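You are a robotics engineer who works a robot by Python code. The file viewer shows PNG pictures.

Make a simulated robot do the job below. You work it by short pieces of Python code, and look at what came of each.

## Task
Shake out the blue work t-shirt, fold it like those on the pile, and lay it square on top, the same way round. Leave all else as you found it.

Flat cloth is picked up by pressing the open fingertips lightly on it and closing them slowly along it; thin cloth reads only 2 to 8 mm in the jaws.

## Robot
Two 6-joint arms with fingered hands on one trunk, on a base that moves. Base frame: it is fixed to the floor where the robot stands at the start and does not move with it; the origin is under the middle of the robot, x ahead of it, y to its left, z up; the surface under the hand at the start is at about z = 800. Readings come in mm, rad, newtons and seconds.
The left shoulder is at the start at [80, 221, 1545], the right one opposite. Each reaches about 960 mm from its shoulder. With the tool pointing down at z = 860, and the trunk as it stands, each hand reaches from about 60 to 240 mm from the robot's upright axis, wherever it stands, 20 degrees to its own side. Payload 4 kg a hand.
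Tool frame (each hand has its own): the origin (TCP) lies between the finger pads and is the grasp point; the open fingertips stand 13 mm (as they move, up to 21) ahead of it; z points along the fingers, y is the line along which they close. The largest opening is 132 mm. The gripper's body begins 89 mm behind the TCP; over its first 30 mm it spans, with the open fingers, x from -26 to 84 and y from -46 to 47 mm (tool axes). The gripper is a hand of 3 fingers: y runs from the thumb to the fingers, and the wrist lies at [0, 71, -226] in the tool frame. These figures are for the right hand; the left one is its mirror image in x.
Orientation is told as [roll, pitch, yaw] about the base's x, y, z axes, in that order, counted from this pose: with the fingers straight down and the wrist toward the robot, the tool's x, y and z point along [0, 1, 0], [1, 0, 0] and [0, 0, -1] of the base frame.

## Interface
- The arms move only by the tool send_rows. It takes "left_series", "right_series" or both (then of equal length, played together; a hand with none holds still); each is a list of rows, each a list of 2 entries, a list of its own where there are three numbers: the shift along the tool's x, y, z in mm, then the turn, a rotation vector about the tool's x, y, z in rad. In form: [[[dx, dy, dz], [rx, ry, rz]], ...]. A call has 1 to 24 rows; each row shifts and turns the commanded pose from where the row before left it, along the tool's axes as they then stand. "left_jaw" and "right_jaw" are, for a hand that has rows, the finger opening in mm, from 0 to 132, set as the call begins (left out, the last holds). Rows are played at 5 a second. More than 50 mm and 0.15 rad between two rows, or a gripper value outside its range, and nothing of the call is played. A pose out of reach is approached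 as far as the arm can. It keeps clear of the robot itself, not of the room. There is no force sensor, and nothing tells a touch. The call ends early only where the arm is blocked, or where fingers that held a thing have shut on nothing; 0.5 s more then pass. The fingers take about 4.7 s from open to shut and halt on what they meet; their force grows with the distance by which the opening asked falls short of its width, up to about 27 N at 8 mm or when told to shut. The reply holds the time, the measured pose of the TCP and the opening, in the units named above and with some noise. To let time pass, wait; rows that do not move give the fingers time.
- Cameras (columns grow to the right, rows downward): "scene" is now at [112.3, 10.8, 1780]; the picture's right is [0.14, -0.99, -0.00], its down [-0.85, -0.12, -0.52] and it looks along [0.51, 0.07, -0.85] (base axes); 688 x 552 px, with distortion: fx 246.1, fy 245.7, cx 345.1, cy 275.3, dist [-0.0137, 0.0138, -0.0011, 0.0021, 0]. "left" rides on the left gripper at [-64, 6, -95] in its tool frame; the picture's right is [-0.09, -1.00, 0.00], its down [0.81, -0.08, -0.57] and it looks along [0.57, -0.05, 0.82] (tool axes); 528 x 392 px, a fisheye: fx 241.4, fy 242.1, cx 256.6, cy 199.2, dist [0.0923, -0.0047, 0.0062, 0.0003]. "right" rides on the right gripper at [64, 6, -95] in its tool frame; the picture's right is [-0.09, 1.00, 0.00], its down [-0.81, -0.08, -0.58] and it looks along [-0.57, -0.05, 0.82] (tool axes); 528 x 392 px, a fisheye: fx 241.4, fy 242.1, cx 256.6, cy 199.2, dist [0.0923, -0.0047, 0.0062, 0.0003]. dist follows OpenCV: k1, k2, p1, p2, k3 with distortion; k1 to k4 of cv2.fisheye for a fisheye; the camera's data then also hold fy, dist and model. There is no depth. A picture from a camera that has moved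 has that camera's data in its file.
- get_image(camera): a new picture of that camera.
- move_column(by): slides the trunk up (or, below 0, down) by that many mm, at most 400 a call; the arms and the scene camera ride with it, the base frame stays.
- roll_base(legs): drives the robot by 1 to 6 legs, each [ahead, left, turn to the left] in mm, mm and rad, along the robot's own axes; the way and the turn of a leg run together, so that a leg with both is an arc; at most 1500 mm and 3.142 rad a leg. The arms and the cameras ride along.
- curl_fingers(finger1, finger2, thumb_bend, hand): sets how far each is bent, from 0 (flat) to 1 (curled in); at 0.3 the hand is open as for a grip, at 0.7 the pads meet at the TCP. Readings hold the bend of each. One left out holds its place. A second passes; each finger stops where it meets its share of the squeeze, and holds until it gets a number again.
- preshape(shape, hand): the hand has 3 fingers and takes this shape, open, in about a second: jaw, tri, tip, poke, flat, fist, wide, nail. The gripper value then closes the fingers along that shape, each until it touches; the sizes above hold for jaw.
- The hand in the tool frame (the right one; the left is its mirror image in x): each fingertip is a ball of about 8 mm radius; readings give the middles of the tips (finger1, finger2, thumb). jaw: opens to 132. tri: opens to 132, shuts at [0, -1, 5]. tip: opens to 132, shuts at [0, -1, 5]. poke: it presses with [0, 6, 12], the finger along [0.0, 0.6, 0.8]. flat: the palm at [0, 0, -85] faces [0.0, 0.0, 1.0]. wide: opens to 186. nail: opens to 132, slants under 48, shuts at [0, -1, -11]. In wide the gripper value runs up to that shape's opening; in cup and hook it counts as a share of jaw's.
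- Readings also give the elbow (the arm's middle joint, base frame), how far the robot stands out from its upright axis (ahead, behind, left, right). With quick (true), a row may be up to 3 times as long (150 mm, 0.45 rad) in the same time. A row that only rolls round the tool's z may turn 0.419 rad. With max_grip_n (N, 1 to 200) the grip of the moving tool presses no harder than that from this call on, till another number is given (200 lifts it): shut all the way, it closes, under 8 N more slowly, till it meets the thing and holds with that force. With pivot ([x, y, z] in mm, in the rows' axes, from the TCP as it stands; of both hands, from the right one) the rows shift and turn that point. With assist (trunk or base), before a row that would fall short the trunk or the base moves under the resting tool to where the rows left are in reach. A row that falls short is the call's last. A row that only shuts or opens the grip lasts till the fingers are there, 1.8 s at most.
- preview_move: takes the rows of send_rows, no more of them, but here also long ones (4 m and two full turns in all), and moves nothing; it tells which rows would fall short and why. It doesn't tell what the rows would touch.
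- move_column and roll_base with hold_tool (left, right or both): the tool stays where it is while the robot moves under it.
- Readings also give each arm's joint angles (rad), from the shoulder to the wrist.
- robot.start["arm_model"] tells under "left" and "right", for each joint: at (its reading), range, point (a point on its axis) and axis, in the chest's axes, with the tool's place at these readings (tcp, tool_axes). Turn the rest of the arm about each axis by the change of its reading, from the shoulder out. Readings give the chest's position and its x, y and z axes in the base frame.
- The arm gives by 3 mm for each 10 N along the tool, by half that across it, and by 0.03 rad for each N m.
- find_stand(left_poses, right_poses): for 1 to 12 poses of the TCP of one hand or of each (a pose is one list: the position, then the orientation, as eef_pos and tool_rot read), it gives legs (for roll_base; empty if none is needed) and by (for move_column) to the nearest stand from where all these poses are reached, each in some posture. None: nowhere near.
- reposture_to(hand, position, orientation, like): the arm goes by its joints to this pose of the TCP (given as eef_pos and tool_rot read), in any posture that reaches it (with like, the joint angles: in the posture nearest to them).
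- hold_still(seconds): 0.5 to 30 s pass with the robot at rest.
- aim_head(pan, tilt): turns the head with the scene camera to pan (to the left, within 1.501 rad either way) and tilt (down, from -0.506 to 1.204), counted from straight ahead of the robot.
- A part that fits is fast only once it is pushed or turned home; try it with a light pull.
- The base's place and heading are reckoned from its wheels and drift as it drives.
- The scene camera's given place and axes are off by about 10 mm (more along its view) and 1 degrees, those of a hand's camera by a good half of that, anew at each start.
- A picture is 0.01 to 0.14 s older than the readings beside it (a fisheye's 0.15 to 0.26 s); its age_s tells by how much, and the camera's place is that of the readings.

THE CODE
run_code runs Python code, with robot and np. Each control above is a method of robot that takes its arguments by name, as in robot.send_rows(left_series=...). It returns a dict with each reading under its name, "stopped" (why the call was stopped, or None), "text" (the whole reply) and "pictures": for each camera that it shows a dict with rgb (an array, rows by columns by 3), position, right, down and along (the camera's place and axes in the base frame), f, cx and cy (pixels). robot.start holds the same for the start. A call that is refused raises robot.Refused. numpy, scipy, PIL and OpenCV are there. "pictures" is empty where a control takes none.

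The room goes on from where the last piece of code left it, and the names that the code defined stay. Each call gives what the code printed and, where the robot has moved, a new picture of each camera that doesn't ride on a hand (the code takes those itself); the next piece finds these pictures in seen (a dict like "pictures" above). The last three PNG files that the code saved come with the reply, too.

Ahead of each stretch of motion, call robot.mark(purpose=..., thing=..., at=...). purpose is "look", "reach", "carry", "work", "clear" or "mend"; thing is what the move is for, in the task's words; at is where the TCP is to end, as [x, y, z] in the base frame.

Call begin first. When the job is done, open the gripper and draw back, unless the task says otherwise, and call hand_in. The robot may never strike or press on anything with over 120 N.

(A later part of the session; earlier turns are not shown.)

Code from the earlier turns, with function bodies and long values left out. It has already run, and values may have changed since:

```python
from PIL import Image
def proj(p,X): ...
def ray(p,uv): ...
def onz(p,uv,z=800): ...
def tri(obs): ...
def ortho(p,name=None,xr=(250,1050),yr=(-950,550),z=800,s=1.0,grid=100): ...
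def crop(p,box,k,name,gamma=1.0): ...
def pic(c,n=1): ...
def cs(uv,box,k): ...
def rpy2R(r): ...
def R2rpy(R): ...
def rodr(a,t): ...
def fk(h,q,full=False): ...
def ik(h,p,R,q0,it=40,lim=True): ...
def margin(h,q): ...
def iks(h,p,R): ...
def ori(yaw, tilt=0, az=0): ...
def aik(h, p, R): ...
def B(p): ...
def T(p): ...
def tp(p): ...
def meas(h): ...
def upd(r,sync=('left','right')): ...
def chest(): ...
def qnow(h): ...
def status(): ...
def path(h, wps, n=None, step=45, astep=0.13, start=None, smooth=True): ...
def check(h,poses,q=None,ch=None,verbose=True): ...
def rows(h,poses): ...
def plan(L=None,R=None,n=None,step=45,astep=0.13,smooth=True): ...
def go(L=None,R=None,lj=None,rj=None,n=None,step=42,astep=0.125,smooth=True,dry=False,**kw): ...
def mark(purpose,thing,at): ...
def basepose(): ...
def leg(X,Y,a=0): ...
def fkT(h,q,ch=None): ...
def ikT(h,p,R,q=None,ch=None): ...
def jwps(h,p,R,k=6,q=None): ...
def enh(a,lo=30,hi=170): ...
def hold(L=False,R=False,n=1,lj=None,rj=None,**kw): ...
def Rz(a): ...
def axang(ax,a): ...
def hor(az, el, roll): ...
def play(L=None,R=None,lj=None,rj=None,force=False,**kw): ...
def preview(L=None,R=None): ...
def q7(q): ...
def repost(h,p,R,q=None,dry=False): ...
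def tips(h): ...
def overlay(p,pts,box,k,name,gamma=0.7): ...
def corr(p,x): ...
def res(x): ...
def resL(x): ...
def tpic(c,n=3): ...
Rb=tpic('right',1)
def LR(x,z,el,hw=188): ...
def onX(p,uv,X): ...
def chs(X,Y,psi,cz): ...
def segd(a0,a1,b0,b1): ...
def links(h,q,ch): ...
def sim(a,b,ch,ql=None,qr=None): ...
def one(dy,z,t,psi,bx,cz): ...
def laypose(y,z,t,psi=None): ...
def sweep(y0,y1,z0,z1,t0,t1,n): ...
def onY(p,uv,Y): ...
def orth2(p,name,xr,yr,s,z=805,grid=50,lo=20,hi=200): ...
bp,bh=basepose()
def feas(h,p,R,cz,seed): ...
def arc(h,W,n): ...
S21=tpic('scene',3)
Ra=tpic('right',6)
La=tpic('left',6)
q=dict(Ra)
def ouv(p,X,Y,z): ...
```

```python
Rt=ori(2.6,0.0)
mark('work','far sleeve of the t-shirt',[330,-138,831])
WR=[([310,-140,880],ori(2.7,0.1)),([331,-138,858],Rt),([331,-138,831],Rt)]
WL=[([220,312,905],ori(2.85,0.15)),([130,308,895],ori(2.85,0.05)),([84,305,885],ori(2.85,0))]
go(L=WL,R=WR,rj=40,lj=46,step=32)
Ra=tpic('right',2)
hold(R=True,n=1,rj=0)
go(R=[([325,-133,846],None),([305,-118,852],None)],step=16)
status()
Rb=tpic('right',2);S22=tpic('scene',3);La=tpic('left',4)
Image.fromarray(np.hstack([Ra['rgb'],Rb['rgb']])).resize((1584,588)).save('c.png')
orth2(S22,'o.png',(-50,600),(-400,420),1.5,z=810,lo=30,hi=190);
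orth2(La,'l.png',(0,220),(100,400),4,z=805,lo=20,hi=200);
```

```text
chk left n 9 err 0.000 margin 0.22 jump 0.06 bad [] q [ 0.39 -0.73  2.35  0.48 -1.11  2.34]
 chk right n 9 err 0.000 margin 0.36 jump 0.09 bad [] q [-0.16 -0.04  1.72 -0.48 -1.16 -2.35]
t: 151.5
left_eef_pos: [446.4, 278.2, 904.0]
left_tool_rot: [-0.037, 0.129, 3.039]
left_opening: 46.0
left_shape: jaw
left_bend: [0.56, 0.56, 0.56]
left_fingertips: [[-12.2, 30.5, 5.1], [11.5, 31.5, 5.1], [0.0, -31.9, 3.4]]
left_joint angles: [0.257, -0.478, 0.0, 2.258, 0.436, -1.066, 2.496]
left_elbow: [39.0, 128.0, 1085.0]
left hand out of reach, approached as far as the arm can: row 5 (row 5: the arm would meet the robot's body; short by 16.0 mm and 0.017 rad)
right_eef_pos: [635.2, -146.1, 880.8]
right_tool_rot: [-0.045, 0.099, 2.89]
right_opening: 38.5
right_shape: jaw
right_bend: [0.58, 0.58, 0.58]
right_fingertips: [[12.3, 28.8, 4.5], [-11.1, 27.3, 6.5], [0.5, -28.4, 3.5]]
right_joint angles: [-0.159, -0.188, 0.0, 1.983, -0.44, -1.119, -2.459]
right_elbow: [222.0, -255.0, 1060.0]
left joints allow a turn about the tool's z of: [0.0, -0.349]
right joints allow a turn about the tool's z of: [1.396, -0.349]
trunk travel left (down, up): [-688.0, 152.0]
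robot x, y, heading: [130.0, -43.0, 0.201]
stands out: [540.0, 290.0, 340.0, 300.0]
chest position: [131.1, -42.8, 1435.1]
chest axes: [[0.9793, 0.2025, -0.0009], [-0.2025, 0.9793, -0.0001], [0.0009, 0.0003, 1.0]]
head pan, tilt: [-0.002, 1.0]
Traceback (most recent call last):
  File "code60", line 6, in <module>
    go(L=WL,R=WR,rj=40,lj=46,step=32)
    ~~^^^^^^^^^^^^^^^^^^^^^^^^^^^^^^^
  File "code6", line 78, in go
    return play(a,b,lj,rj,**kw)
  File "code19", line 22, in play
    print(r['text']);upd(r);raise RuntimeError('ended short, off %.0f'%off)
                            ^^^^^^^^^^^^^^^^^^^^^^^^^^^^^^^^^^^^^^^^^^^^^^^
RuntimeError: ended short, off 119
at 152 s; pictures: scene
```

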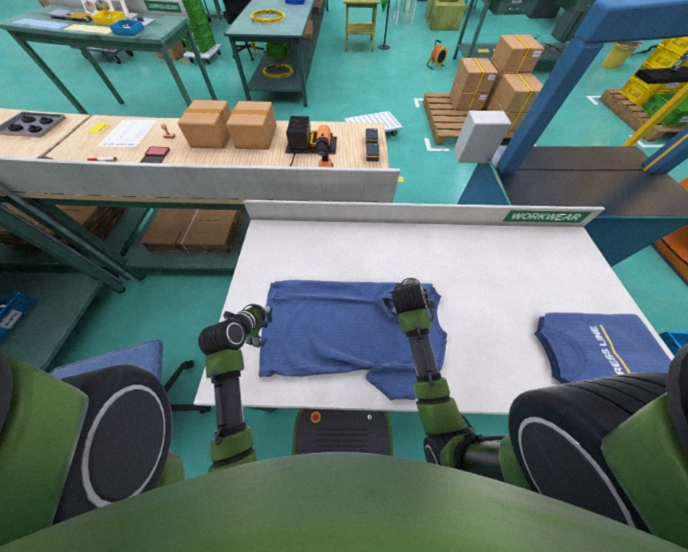

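```python
a,b=plan(None,[([331,-138,858],Rt),([331,-138,831],Rt)],step=22)
print(robot.preview_move(right_series=rows('right',b))['text'][:500])
play(None,b)
Ra=tpic('right',2)
hold(R=True,n=1,rj=0)
go(R=[([325,-133,846],None),([305,-118,852],None)],step=16)
status()
Rb=tpic('right',2);S22=tpic('scene',3)
Image.fromarray(np.hstack([Ra['rgb'],Rb['rgb']])).resize((1584,588)).save('c.png')
orth2(S22,'o.png',(-50,600),(-400,420),1.5,z=810,lo=30,hi=190);
```

```text
every row is in reach
right fingertips at the last pose, as now bent (base frame): [[626.0, -141.0, 826.0], [634.0, -118.0, 825.0], [684.0, -149.0, 827.0]]
 chk right n 4 err 0.000 margin 0.57 jump 0.10 bad [] q [-0.16 -0.05  1.72 -0.48 -1.16 -2.35]
 chk right n 1 err 0.000 margin 0.66 jump 0.02 bad [] q [-0.16 -0.05  1.72 -0.48 -1.16 -2.35]
 chk right n 4 err 0.000 margin 0.65 jump 0.04 bad [] q [-0.23 -0.1   1.83 -0.5  -1.24 -2.31]
left [202.2 311.2 903.9] err [ 0.4 -0.1 -0.1] z [ 0.13 -0.   -0.99] y [-0.95  0.28 -0.13] open 46.0 q [ 0.26 -0.48  2.26  0.44 -1.07  2.5 ]
right [ 305.2 -118.3  851.8] err [ 0.2 -0.3 -0.2] z [ 0.  0. -1.] y [-0.86  0.52  0.  ] open 0.0 q [-0.23 -0.11  1.85 -0.5  -1.24 -2.31]
chest [-168.   55. 1435.] t 156.8
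at 157 s; pictures: scene, c.png, o.png
```

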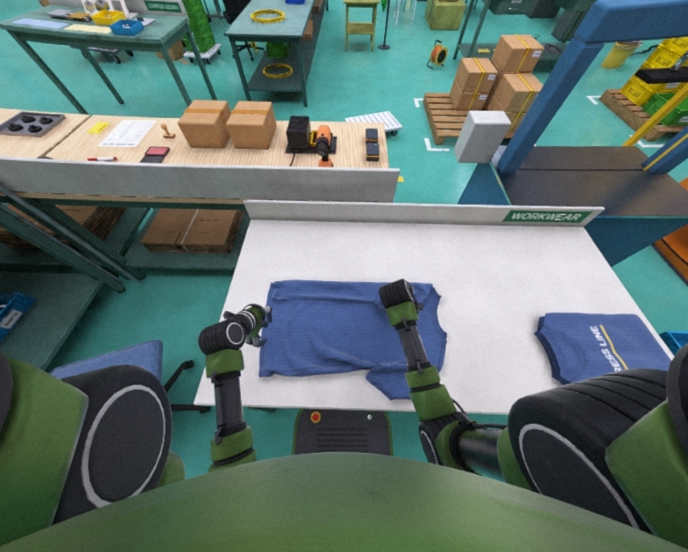

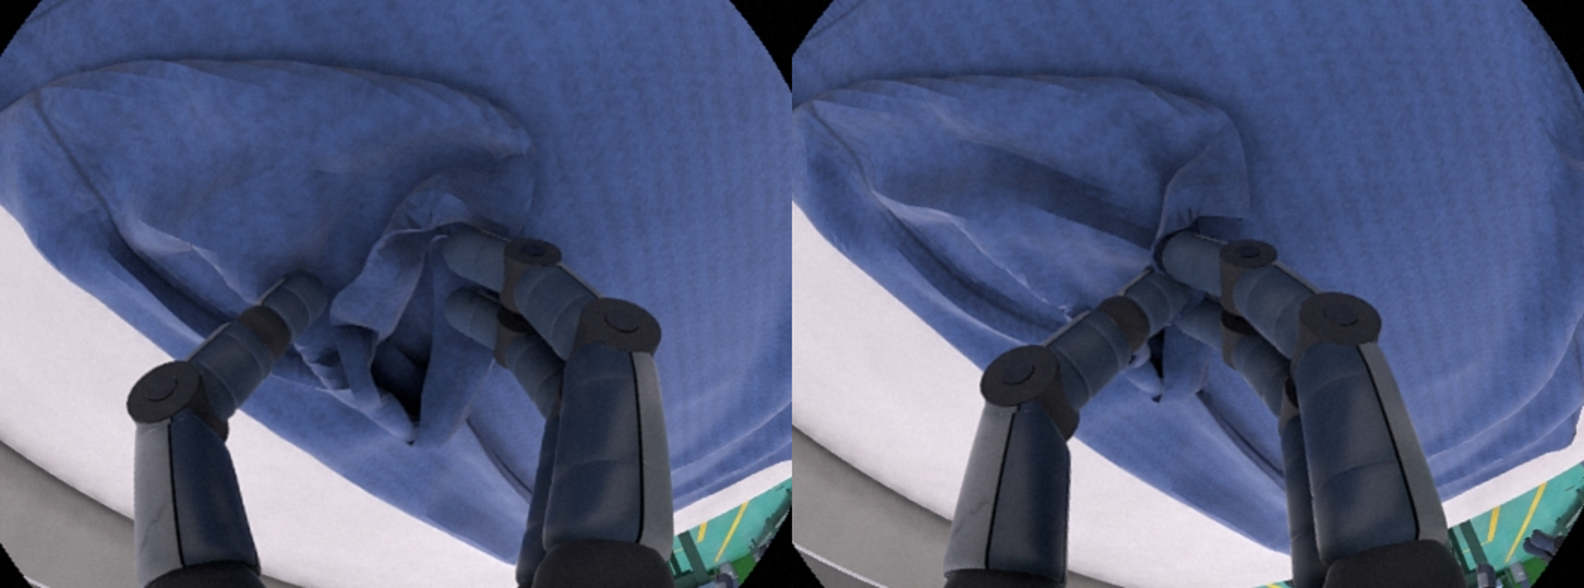

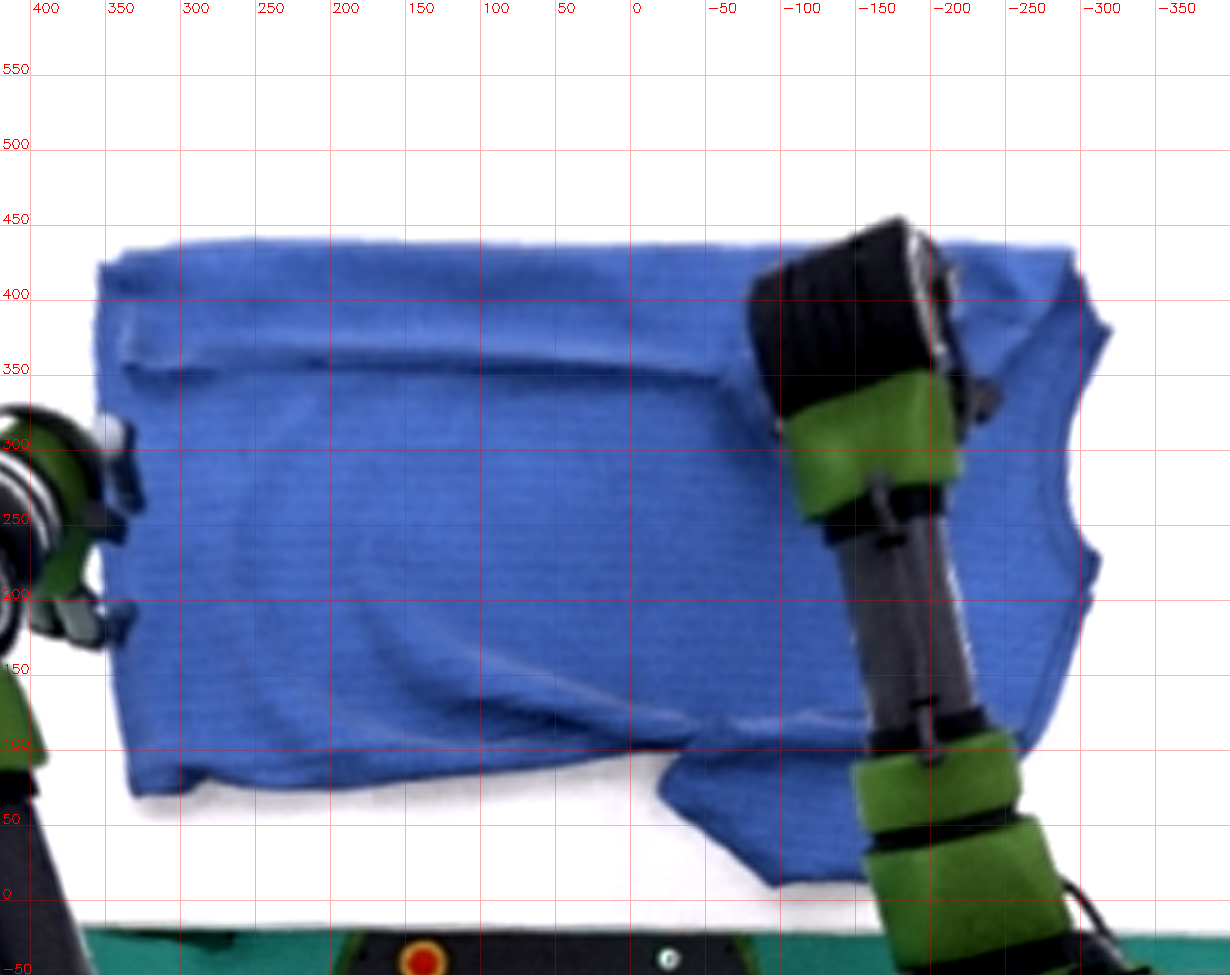

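```python
go(R=[([288,-101,845],None),([274,-90,830],None)],step=16)
Rb=tpic('right',3);S22=tpic('scene',3)
orth2(Rb,'r.png',(200,480),(-300,60),3.3,z=812,lo=10,hi=170)
orth2(S22,'o.png',(-50,600),(-400,420),1.5,z=810,lo=30,hi=190);
```

```text
chk right n 4 err 0.000 margin 0.71 jump 0.04 bad [] q [-0.34 -0.16  1.83 -0.56 -1.24 -2.18]
at 158 s; pictures: scene, r.png, o.png
```

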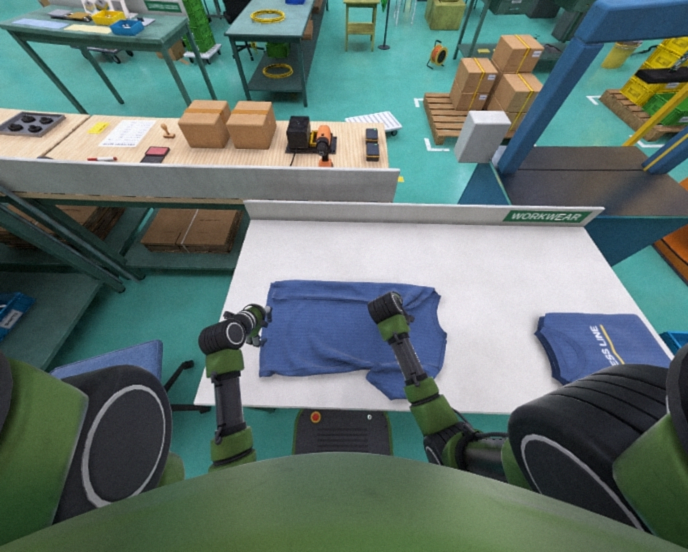

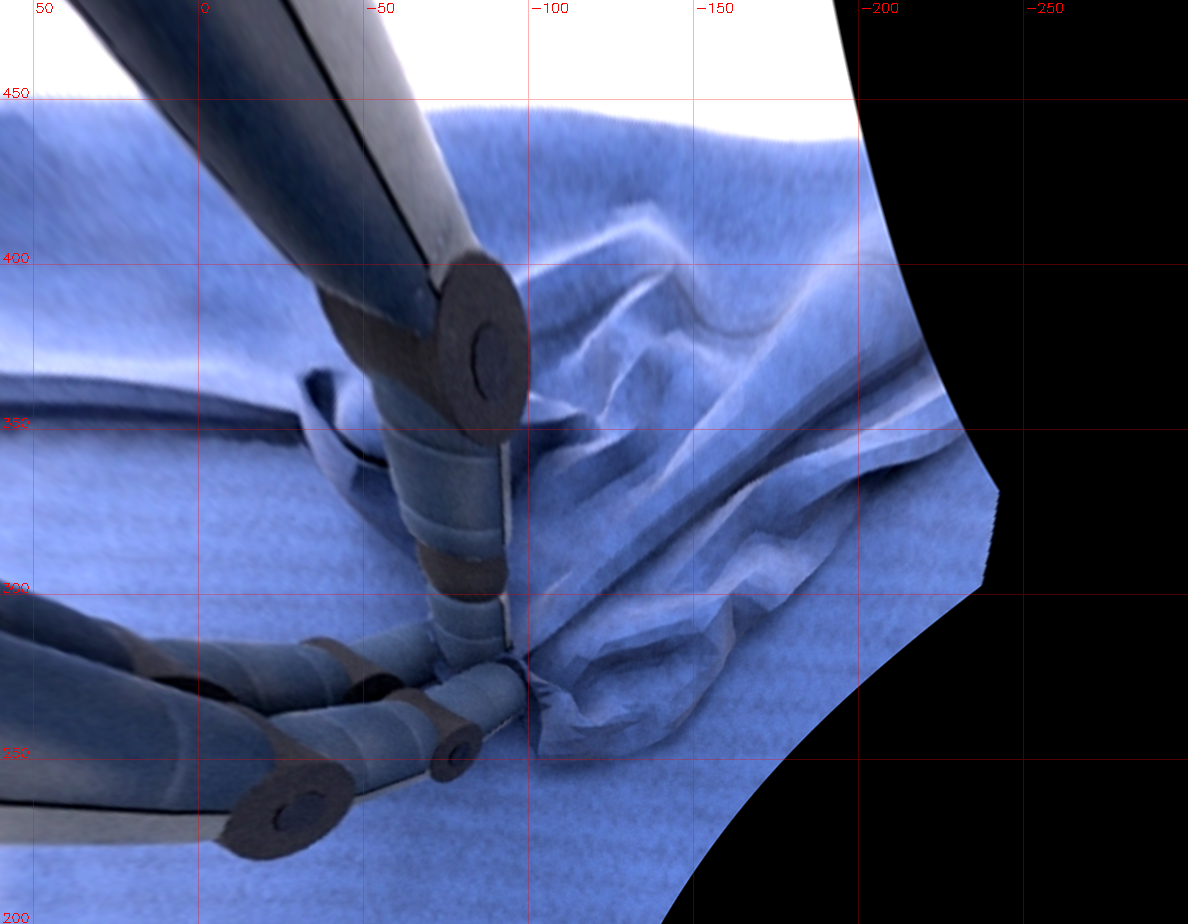

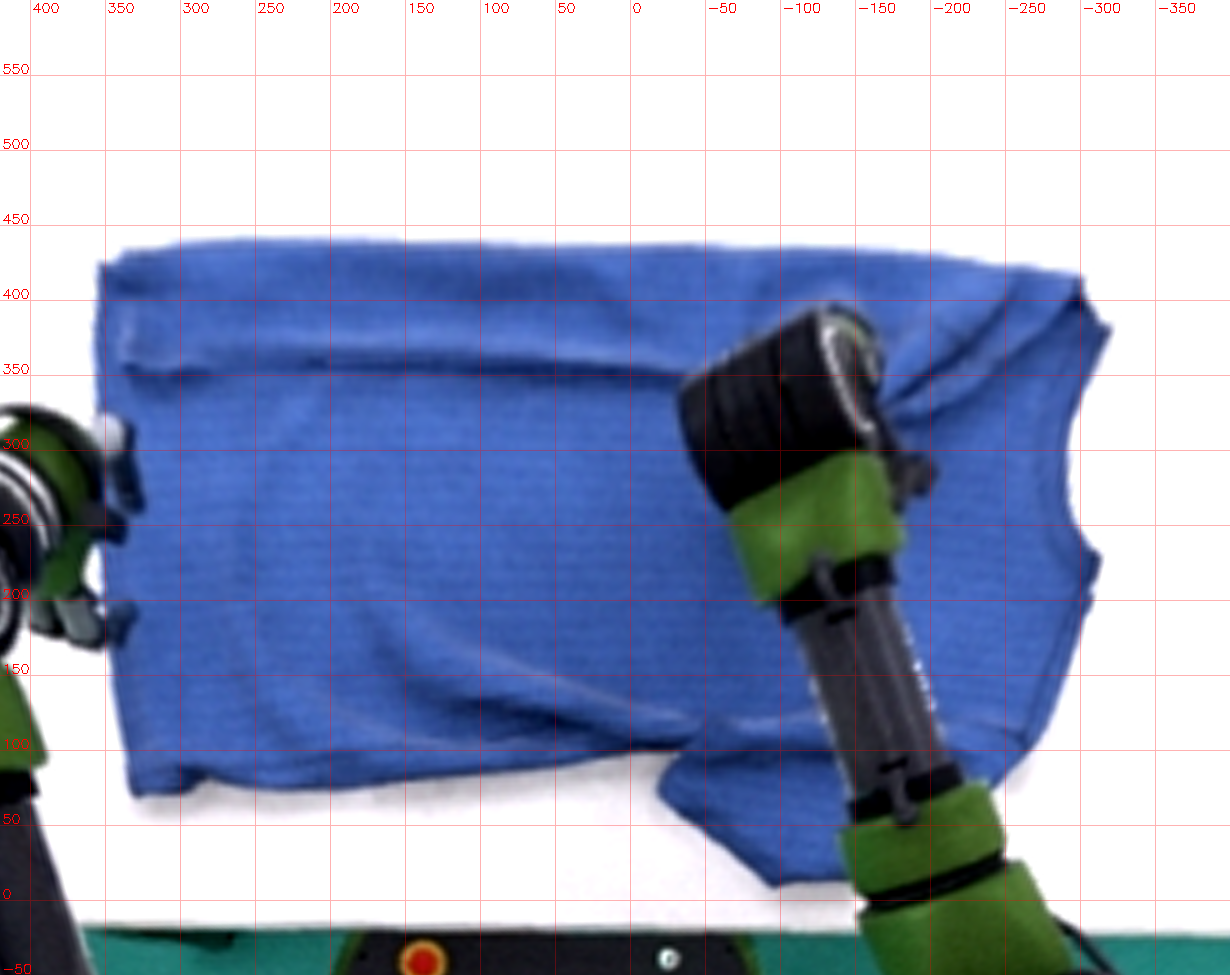

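```python
mark('mend','far sleeve of the t-shirt',[282,-124,829])
go(R=[([283,-125,829],None)],step=14)
hold(R=True,n=1,rj=26)
mark('clear','far sleeve of the t-shirt',[235,-135,900])
go(R=[([280,-126,860],None),([235,-135,900],ori(2.8,0.0))],step=28)
Rb=tpic('right',4);S22=tpic('scene',3)
orth2(Rb,'r.png',(200,480),(-340,20),3.3,z=812,lo=10,hi=170)
orth2(S22,'o.png',(-50,600),(-400,420),1.5,z=810,lo=30,hi=190);
```

```text
chk right n 4 err 0.000 margin 0.72 jump 0.04 bad [] q [-0.22 -0.16  1.83 -0.51 -1.18 -2.28]
 chk right n 1 err 0.000 margin 0.72 jump 0.02 bad [] q [-0.22 -0.16  1.83 -0.51 -1.18 -2.28]
 chk right n 5 err 0.000 margin 0.41 jump 0.10 bad [] q [-0.19 -0.3   2.16 -0.36 -1.25 -2.59]
at 163 s; pictures: scene, r.png, o.png
```

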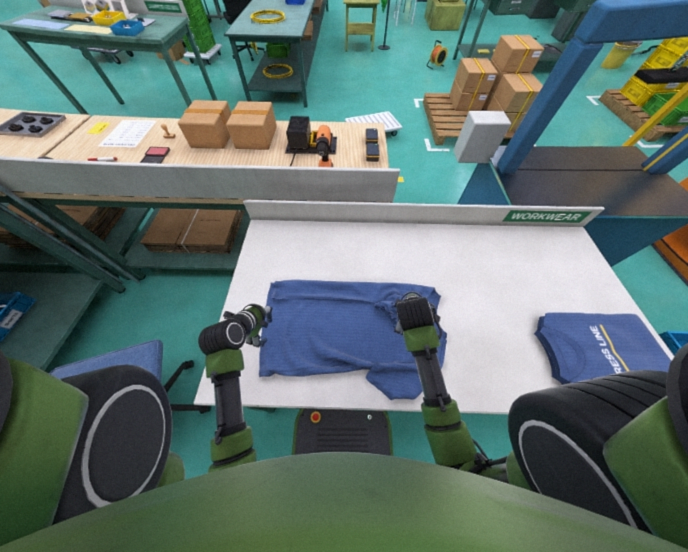

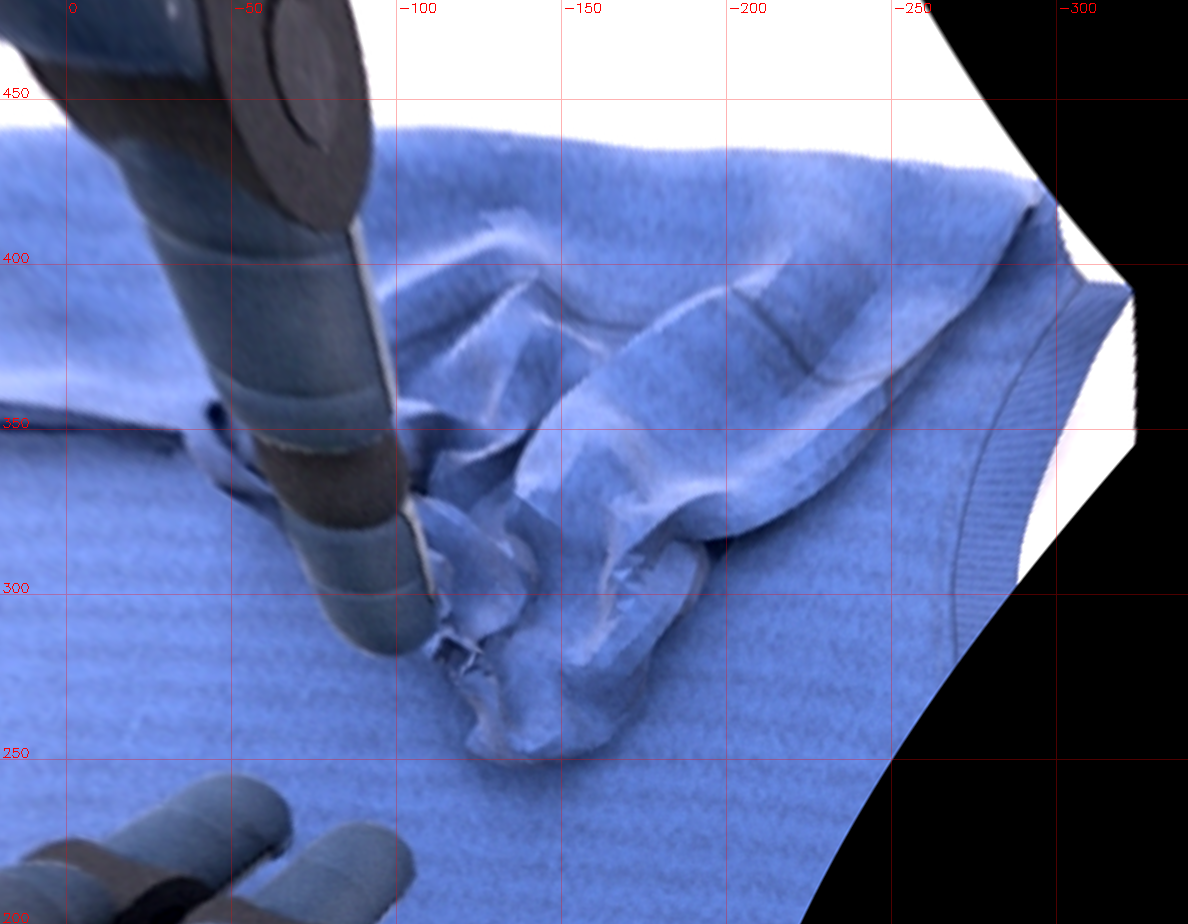

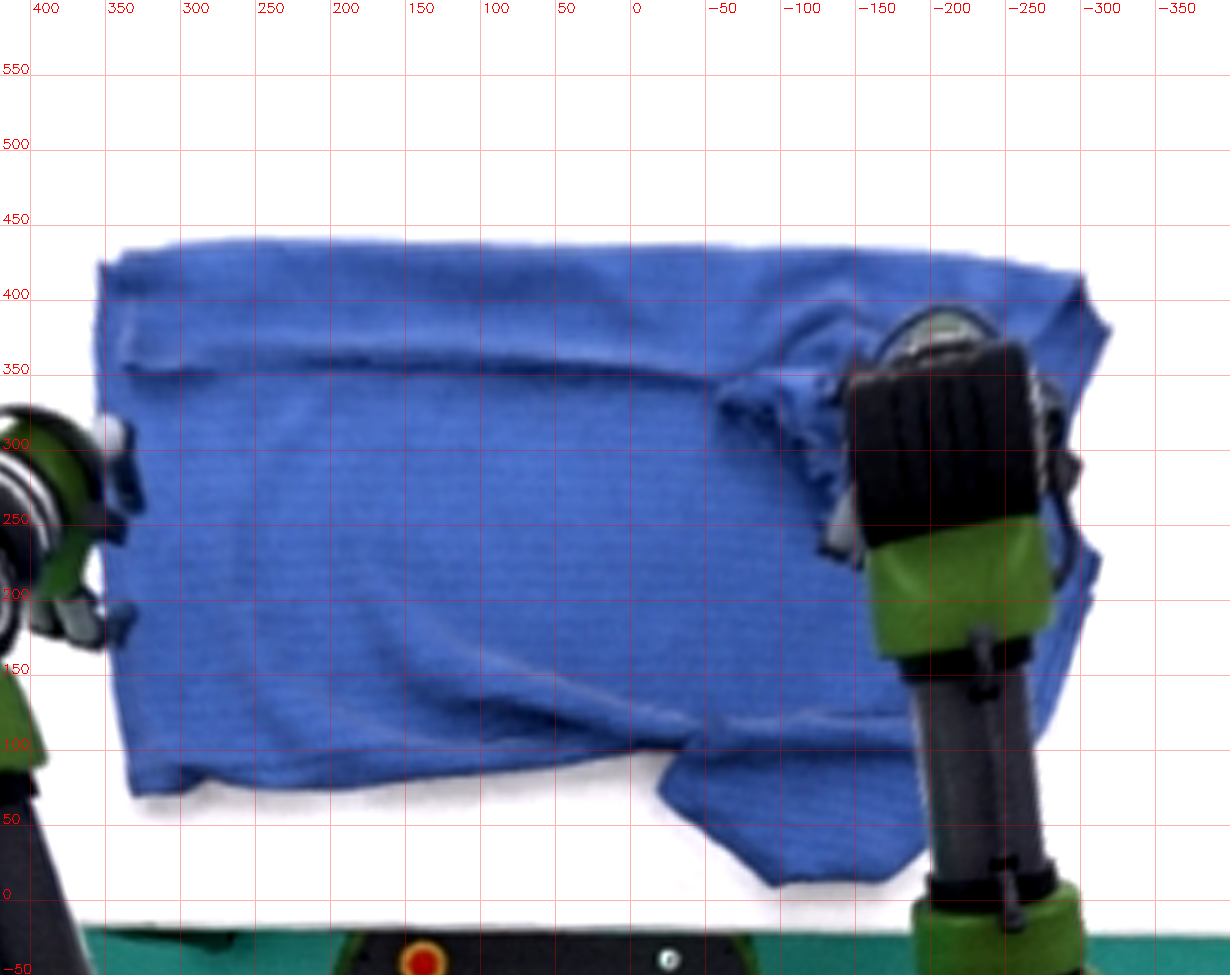

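```python
def feas2(h,p,R,b,cz=1435):
    seed=[0,0,1.8,.4,-1,2.5] if h=='left' else [0,0,1.8,-.4,-1,-2.5]
    c,A=chs(b[0],b[1],bh,cz);q,e=ik(h,A.T@(np.array(p,float)-c),A.T@R,seed,80)
    return (q.round(2).tolist(),fk(h,q,True)[3][2].round().tolist()) if e<2e-3 else None
print(fk('left',qnow('left'),True)[3][2])
for b in [(-320,80),(-345,80)]:
    print(b)
    for p,t in [([78,305,885],0),([78,305,815],0),([170,305,885],-.2),([250,305,830],-.45)]: print(' L',feas2('left',p,ori(2.85,t),b))
    for p,t in [([20,-135,885],0),([20,-135,815],0),([170,-135,950],-.15),([320,-135,845],-.4)]: print(' R',feas2('right',p,ori(2.85,t),b))
```

```text
[ -58.18390802  185.52782893 -350.72249825]
(-320, 80)
 L ([0.08, -0.34, 2.14, 0.27, -1.16, 2.73], [-13.0, 214.0, -366.0])
 L ([0.08, -0.34, 1.94, 0.3, -0.96, 2.67], [-14.0, 213.0, -366.0])
 L ([0.05, 0.04, 1.81, 0.22, -1.39, 2.82], [127.0, 223.0, -373.0])
 L ([0.03, 0.42, 1.12, 0.2, -1.33, 2.82], [264.0, 226.0, -325.0])
 R ([-0.12, -0.52, 2.26, -0.3, -1.1, -2.67], [-77.0, -240.0, -344.0])
 R ([-0.12, -0.51, 2.05, -0.34, -0.91, -2.59], [-75.0, -239.0, -345.0])
 R ([-0.05, 0.03, 2.0, -0.22, -1.53, -2.85], [126.0, -218.0, -373.0])
 R ([-0.03, 0.61, 0.86, -0.21, -1.21, -2.8], [320.0, -214.0, -285.0])
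(-345, 80)
 L ([0.07, -0.27, 2.08, 0.26, -1.17, 2.74], [13.0, 216.0, -371.0])
 L ([0.07, -0.28, 1.89, 0.29, -0.97, 2.68], [10.0, 216.0, -371.0])
 L ([0.04, 0.1, 1.73, 0.22, -1.37, 2.82], [151.0, 224.0, -368.0])
 L ([0.03, 0.51, 0.98, 0.2, -1.28, 2.81], [292.0, 227.0, -307.0])
 R ([-0.1, -0.45, 2.21, -0.29, -1.13, -2.69], [-52.0, -234.0, -354.0])
 R ([-0.1, -0.45, 2.01, -0.32, -0.94, -2.62], [-51.0, -234.0, -355.0])
 R ([-0.05, 0.1, 1.93, -0.22, -1.51, -2.85], [150.0, -217.0, -369.0])
 R ([-0.03, 0.73, 0.64, -0.22, -1.12, -2.78], [354.0, -213.0, -252.0])
at 163 s; pictures: none, as the robot has not moved
```

```python
mark('reach','near side of the t-shirt',[20,-135,815])
r=upd(robot.roll_base(legs=[leg(-330,75,0.0)]));bp,bh=basepose();print(bp,bh)
def pv(a,b):
    k={h+'_series':rows(h,x[:24]) for h,x in (('left',a),('right',b)) if x is not None}
    t=robot.preview_move(**k)['text']
    if not t.startswith('every row'): print(t[:700]);return False
    return True
def go2(L=None,R=None,lj=None,rj=None,n=None,step=42,astep=0.125,**kw):
    a,b=plan(L,R,n,step,astep)
    if a is not None and b is not None: print(sim(a,b,chest())[0])
    assert pv(a,b),'preview'
    return play(a,b,lj,rj,**kw)
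go2(L=[([80,303,885],ori(2.85))],R=[([22,-135,885],ori(2.85))],lj=44,rj=44,step=28)
status()
S23=tpic('scene',4);La=tpic('left',4);Ra=tpic('right',4)
orth2(La,'l.png',(-20,230),(60,400),3.6)
orth2(Ra,'r.png',(-50,200),(-260,80),3.6)
orth2(S23,'o.png',(-50,600),(-400,420),1.5,z=808,lo=30,hi=190);
```

```text
[-331.55500545   75.99438757] -0.0005999999999999894
err 0.000 0.000 marg 0.28 0.34 q5 1.10 1.13 clear 297
 chk left n 3 err 0.000 margin 0.28 jump 0.10 bad [] q [ 0.1  -0.29  2.1   0.27 -1.17  2.73]
 chk right n 3 err 0.000 margin 0.34 jump 0.05 bad [] q [-0.15 -0.46  2.22 -0.31 -1.13 -2.66]
left [ 81.5 303.  884.3] err [ 1.5  0.  -0.7] z [-0. -0. -1.] y [-0.96  0.29  0.  ] open 43.9 q [ 0.1  -0.3   2.11  0.28 -1.17  2.72]
right [  24.  -135.4  884.8] err [ 2.  -0.4 -0.2] z [ 0. -0. -1.] y [-0.96  0.29 -0.  ] open 43.4 q [-0.15 -0.47  2.23 -0.31 -1.13 -2.66]
chest [-329.   75. 1435.] t 165.6
at 166 s; pictures: scene, l.png, r.png, o.png
```

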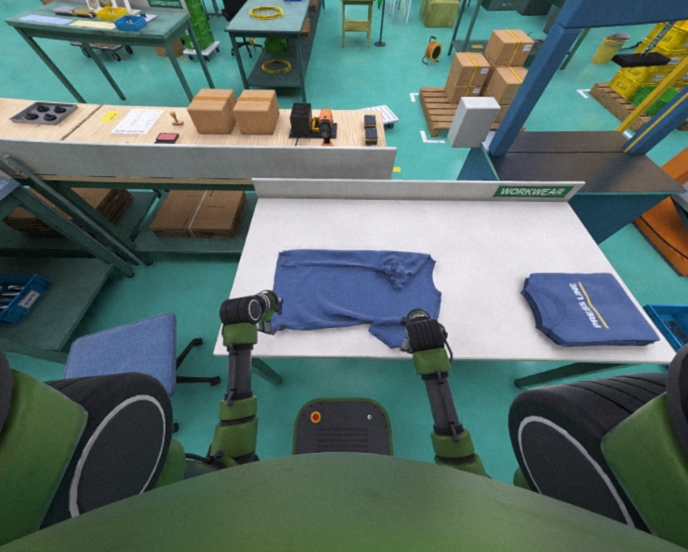

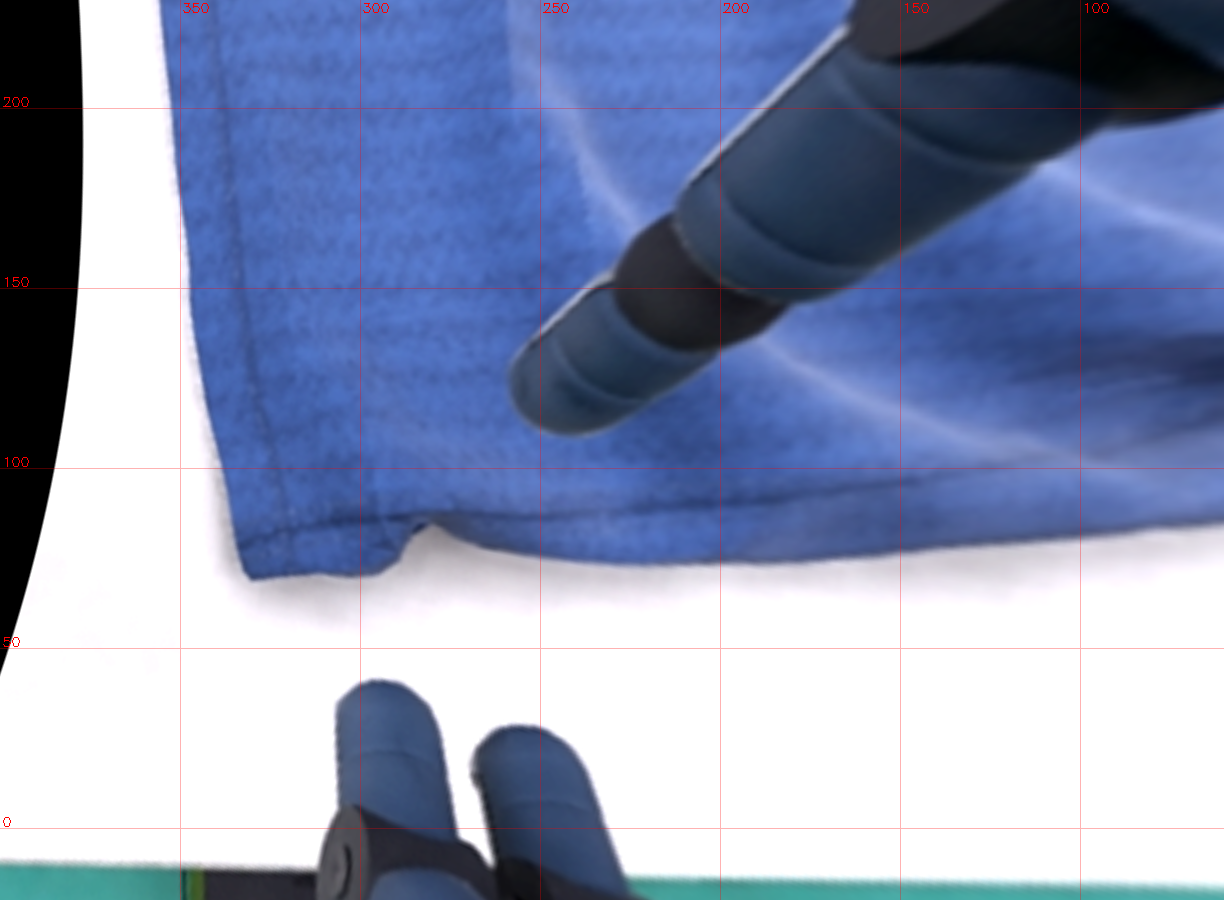

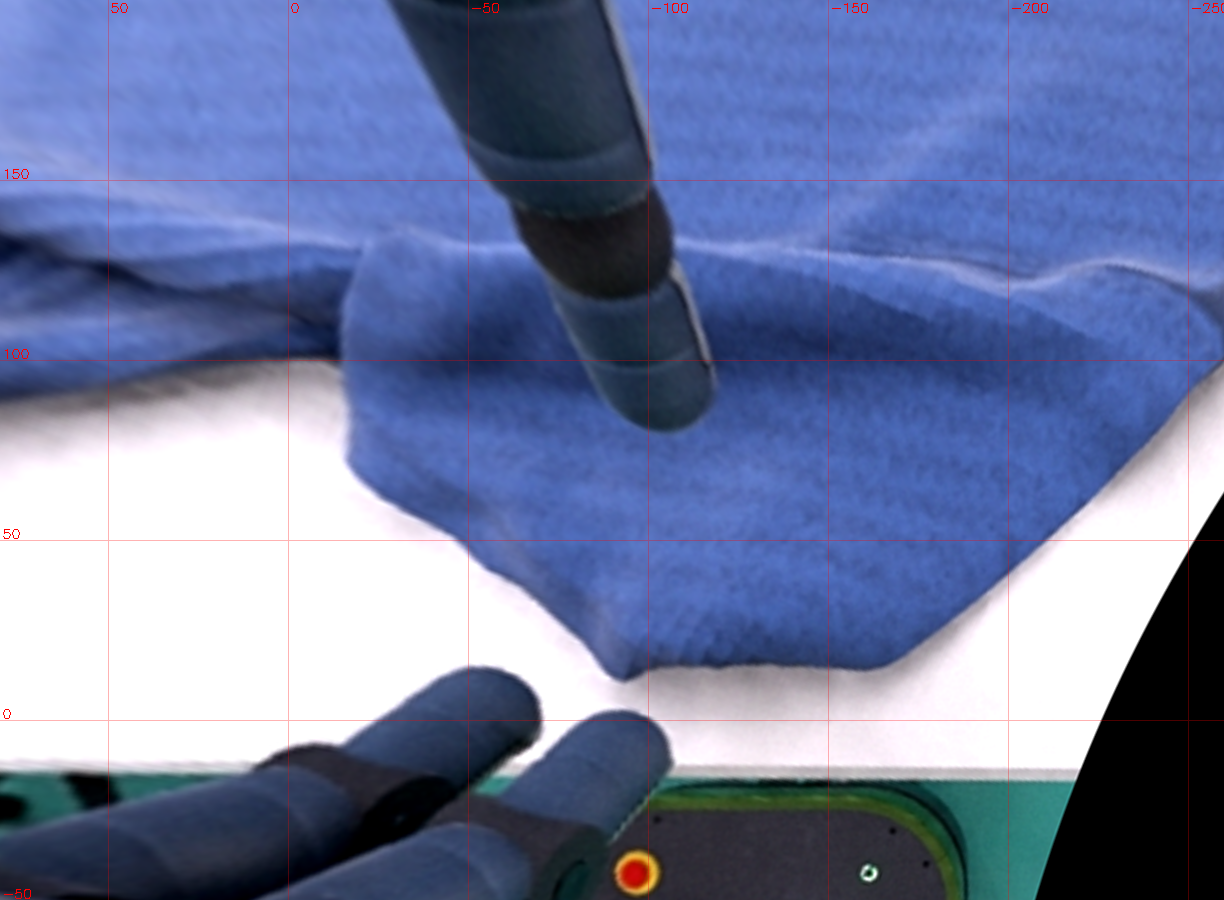

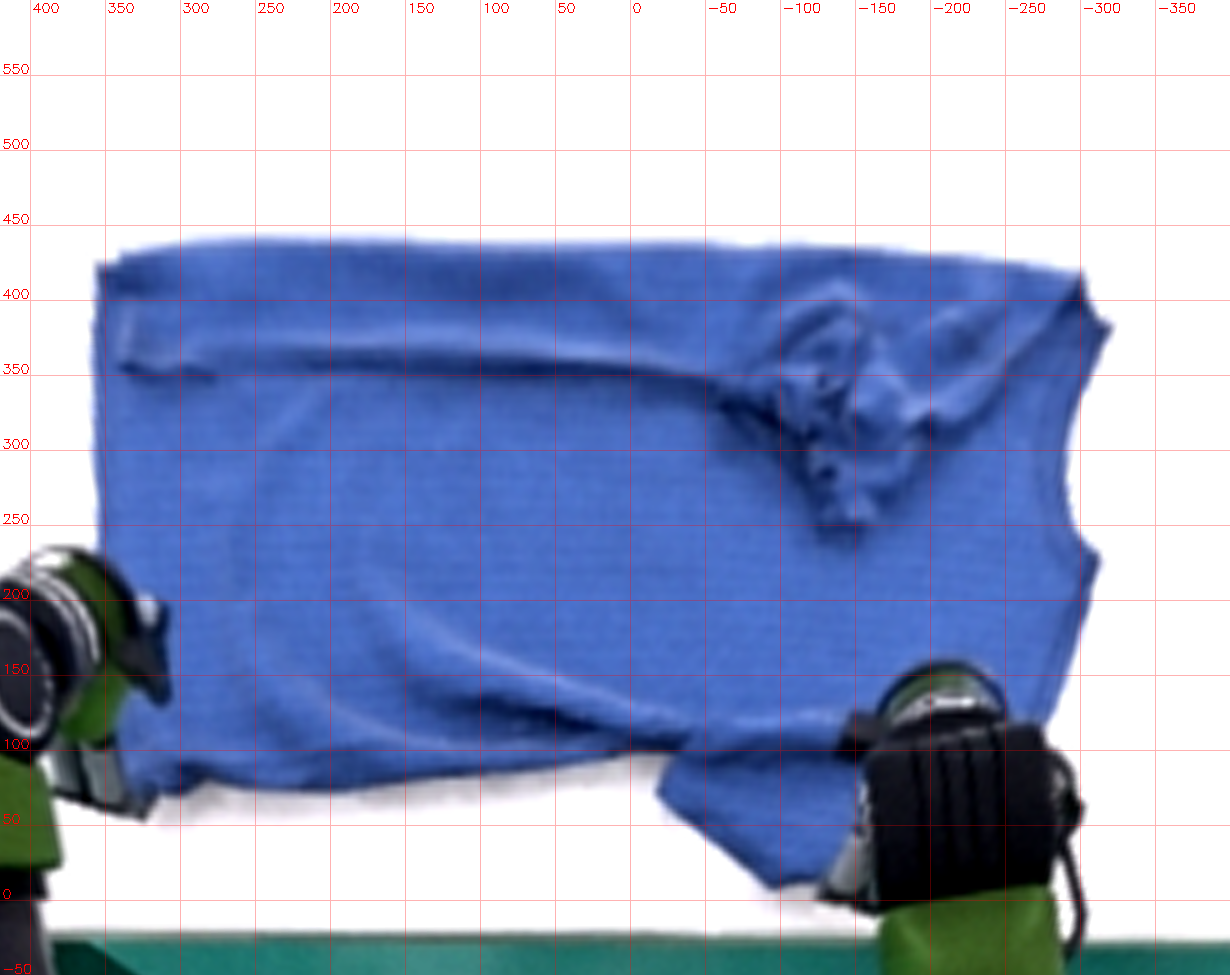

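```python
go2(L=[([77,304,840],None),([77,304,813.5],None)],R=[([19,-142,840],None),([19,-142,814],None)],rj=38,step=18)
status()
hold(L=True,R=True,n=2,lj=0,rj=0)
status()
mark('work','near side of the t-shirt',[-15,-150,875])
go2(L=[([74,305,832],None),([70,308,850],None)],R=[([12,-144,842],None),([-12,-152,880],None)],step=20)
S24=tpic('scene',3);La=tpic('left',2);Ra=tpic('right',2)
Image.fromarray(np.hstack([La['rgb'],Ra['rgb']])).resize((1584,588)).save('c.png')
orth2(S24,'o.png',(-80,570),(-400,420),1.5,z=808,lo=30,hi=190);
```

```text
err 0.000 0.000 marg 0.29 0.34 q5 0.97 0.92 clear 302
 chk left n 5 err 0.000 margin 0.29 jump 0.05 bad [] q [ 0.11 -0.31  1.91  0.31 -0.97  2.65]
 chk right n 5 err 0.000 margin 0.34 jump 0.05 bad [] q [-0.12 -0.47  2.02 -0.33 -0.92 -2.62]
left [ 78.7 303.7 815.3] err [ 1.7 -0.3  1.8] z [ 0. -0. -1.] y [-0.96  0.29 -0.  ] open 43.9 q [ 0.11 -0.31  1.92  0.31 -0.97  2.65]
right [  20.6 -142.2  815.6] err [ 1.6 -0.2  1.6] z [ 0.01 -0.   -1.  ] y [-0.96  0.29 -0.01] open 37.6 q [-0.12 -0.48  2.03 -0.33 -0.92 -2.61]
chest [-331.   75. 1435.] t 167.0
 chk left n 2 err 0.000 margin 0.35 jump 0.02 bad [] q [ 0.11 -0.3   1.9   0.31 -0.97  2.65]
 chk right n 2 err 0.000 margin 0.38 jump 0.01 bad [] q [-0.12 -0.46  2.02 -0.33 -0.93 -2.62]
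left [ 79.1 303.6 815.7] err [ 2.1 -0.4  2.2] z [ 0. -0. -1.] y [-0.96  0.29 -0.  ] open 0.0 q [ 0.11 -0.32  1.92  0.31 -0.97  2.65]
right [  21.  -142.2  815.6] err [ 2.  -0.2  1.6] z [ 0.01  0.   -1.  ] y [-0.96  0.29 -0.  ] open 0.0 q [-0.12 -0.48  2.03 -0.33 -0.92 -2.61]
chest [-330.   75. 1435.] t 169.8
err 0.000 0.000 marg 0.34 0.29 q5 0.98 0.95 clear 302
 chk left n 5 err 0.000 margin 0.34 jump 0.03 bad [] q [ 0.12 -0.33  2.03  0.3  -1.07  2.66]
 chk right n 5 err 0.000 margin 0.29 jump 0.06 bad [] q [-0.08 -0.57  2.27 -0.27 -1.06 -2.71]
at 172 s; pictures: scene, c.png, o.png
```

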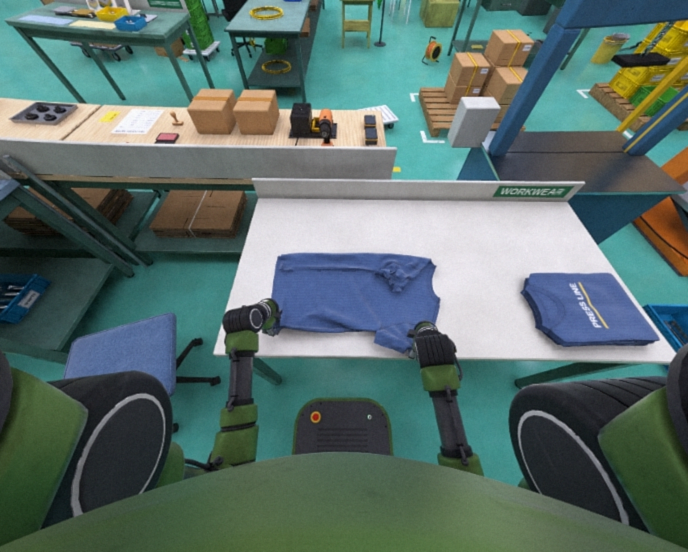

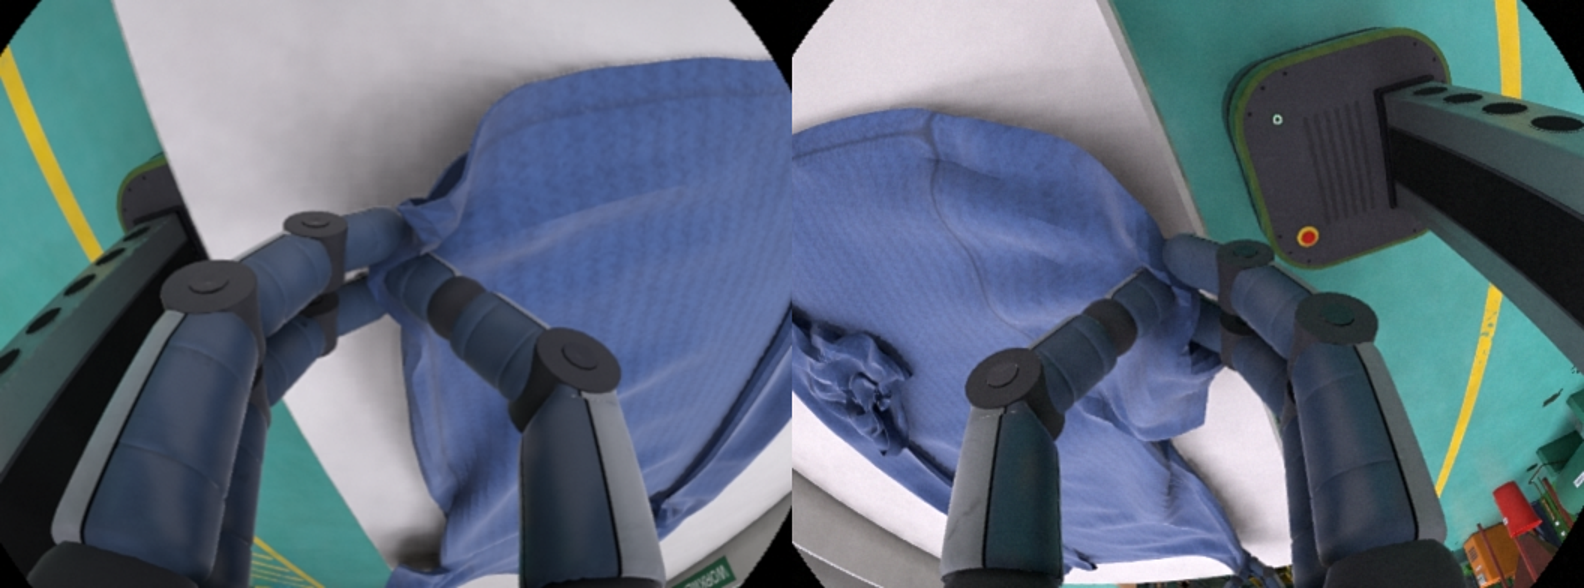

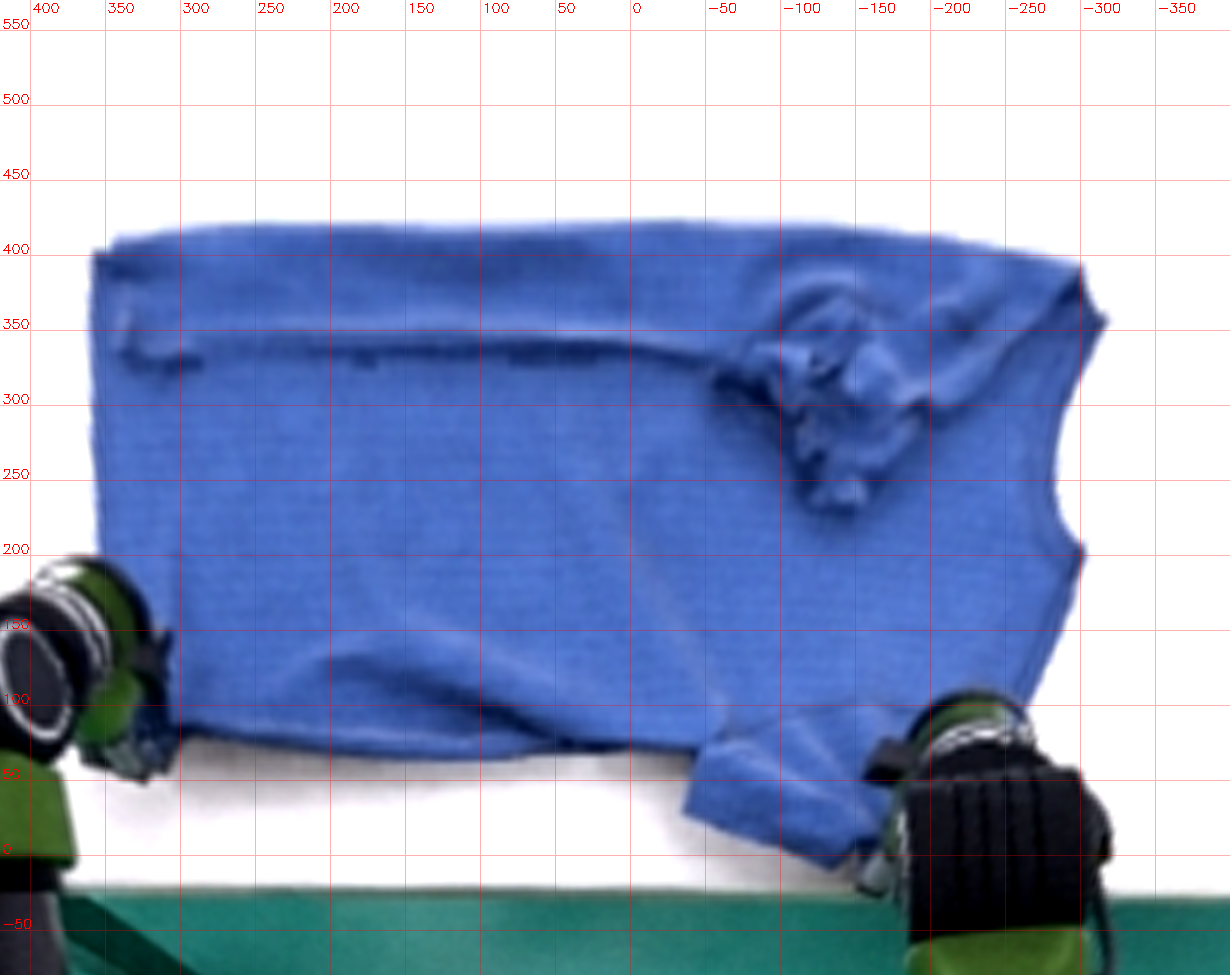

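```python
WL=[([98,309,872],ori(2.85,-0.05)),([150,310,884],ori(2.85,-0.2)),([196,310,868],ori(2.85,-0.33)),([224,310,840],ori(2.85,-0.42))]
WR=[([45,-152,935],ori(2.85,-0.05)),([150,-153,958],ori(2.85,-0.15)),([250,-153,920],ori(2.85,-0.3)),([302,-153,862],ori(2.85,-0.4))]
a,b=arc('left',WL,14),arc('right',WR,14);print(sim(a,b,chest())[0]);assert pv(a,b)
mark('work','near side of the t-shirt',[305,-153,850])
play(a,b)
status()
S25=tpic('scene',3);La=tpic('left',2);Ra=tpic('right',2)
Image.fromarray(np.hstack([La['rgb'],Ra['rgb']])).resize((1584,588)).save('c.png')
orth2(S25,'o.png',(-30,520),(-400,420),1.7,z=810,lo=30,hi=190);
```

```text
err 0.000 0.000 marg 0.19 0.12 q5 1.09 1.10 clear 302
 chk left n 14 err 0.000 margin 0.19 jump 0.09 bad [] q [ 0.07  0.36  1.25  0.21 -1.37  2.81]
 chk right n 14 err 0.000 margin 0.12 jump 0.18 bad [] q [-0.02  0.59  0.94 -0.2  -1.27 -2.83]
left [226.3 310.1 838. ] err [ 2.3  0.1 -2. ] z [-0.4  -0.   -0.91] y [-0.88  0.29  0.39] open 0.0 q [ 0.07  0.34  1.28  0.21 -1.38  2.8 ]
right [ 303.2 -152.8  861.9] err [ 1.2  0.2 -0.1] z [-0.39 -0.   -0.92] y [-0.88  0.29  0.37] open 0.0 q [-0.02  0.57  0.99 -0.2  -1.29 -2.84]
chest [-326.   75. 1435.] t 175.7
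at 176 s; pictures: scene, c.png, o.png
```

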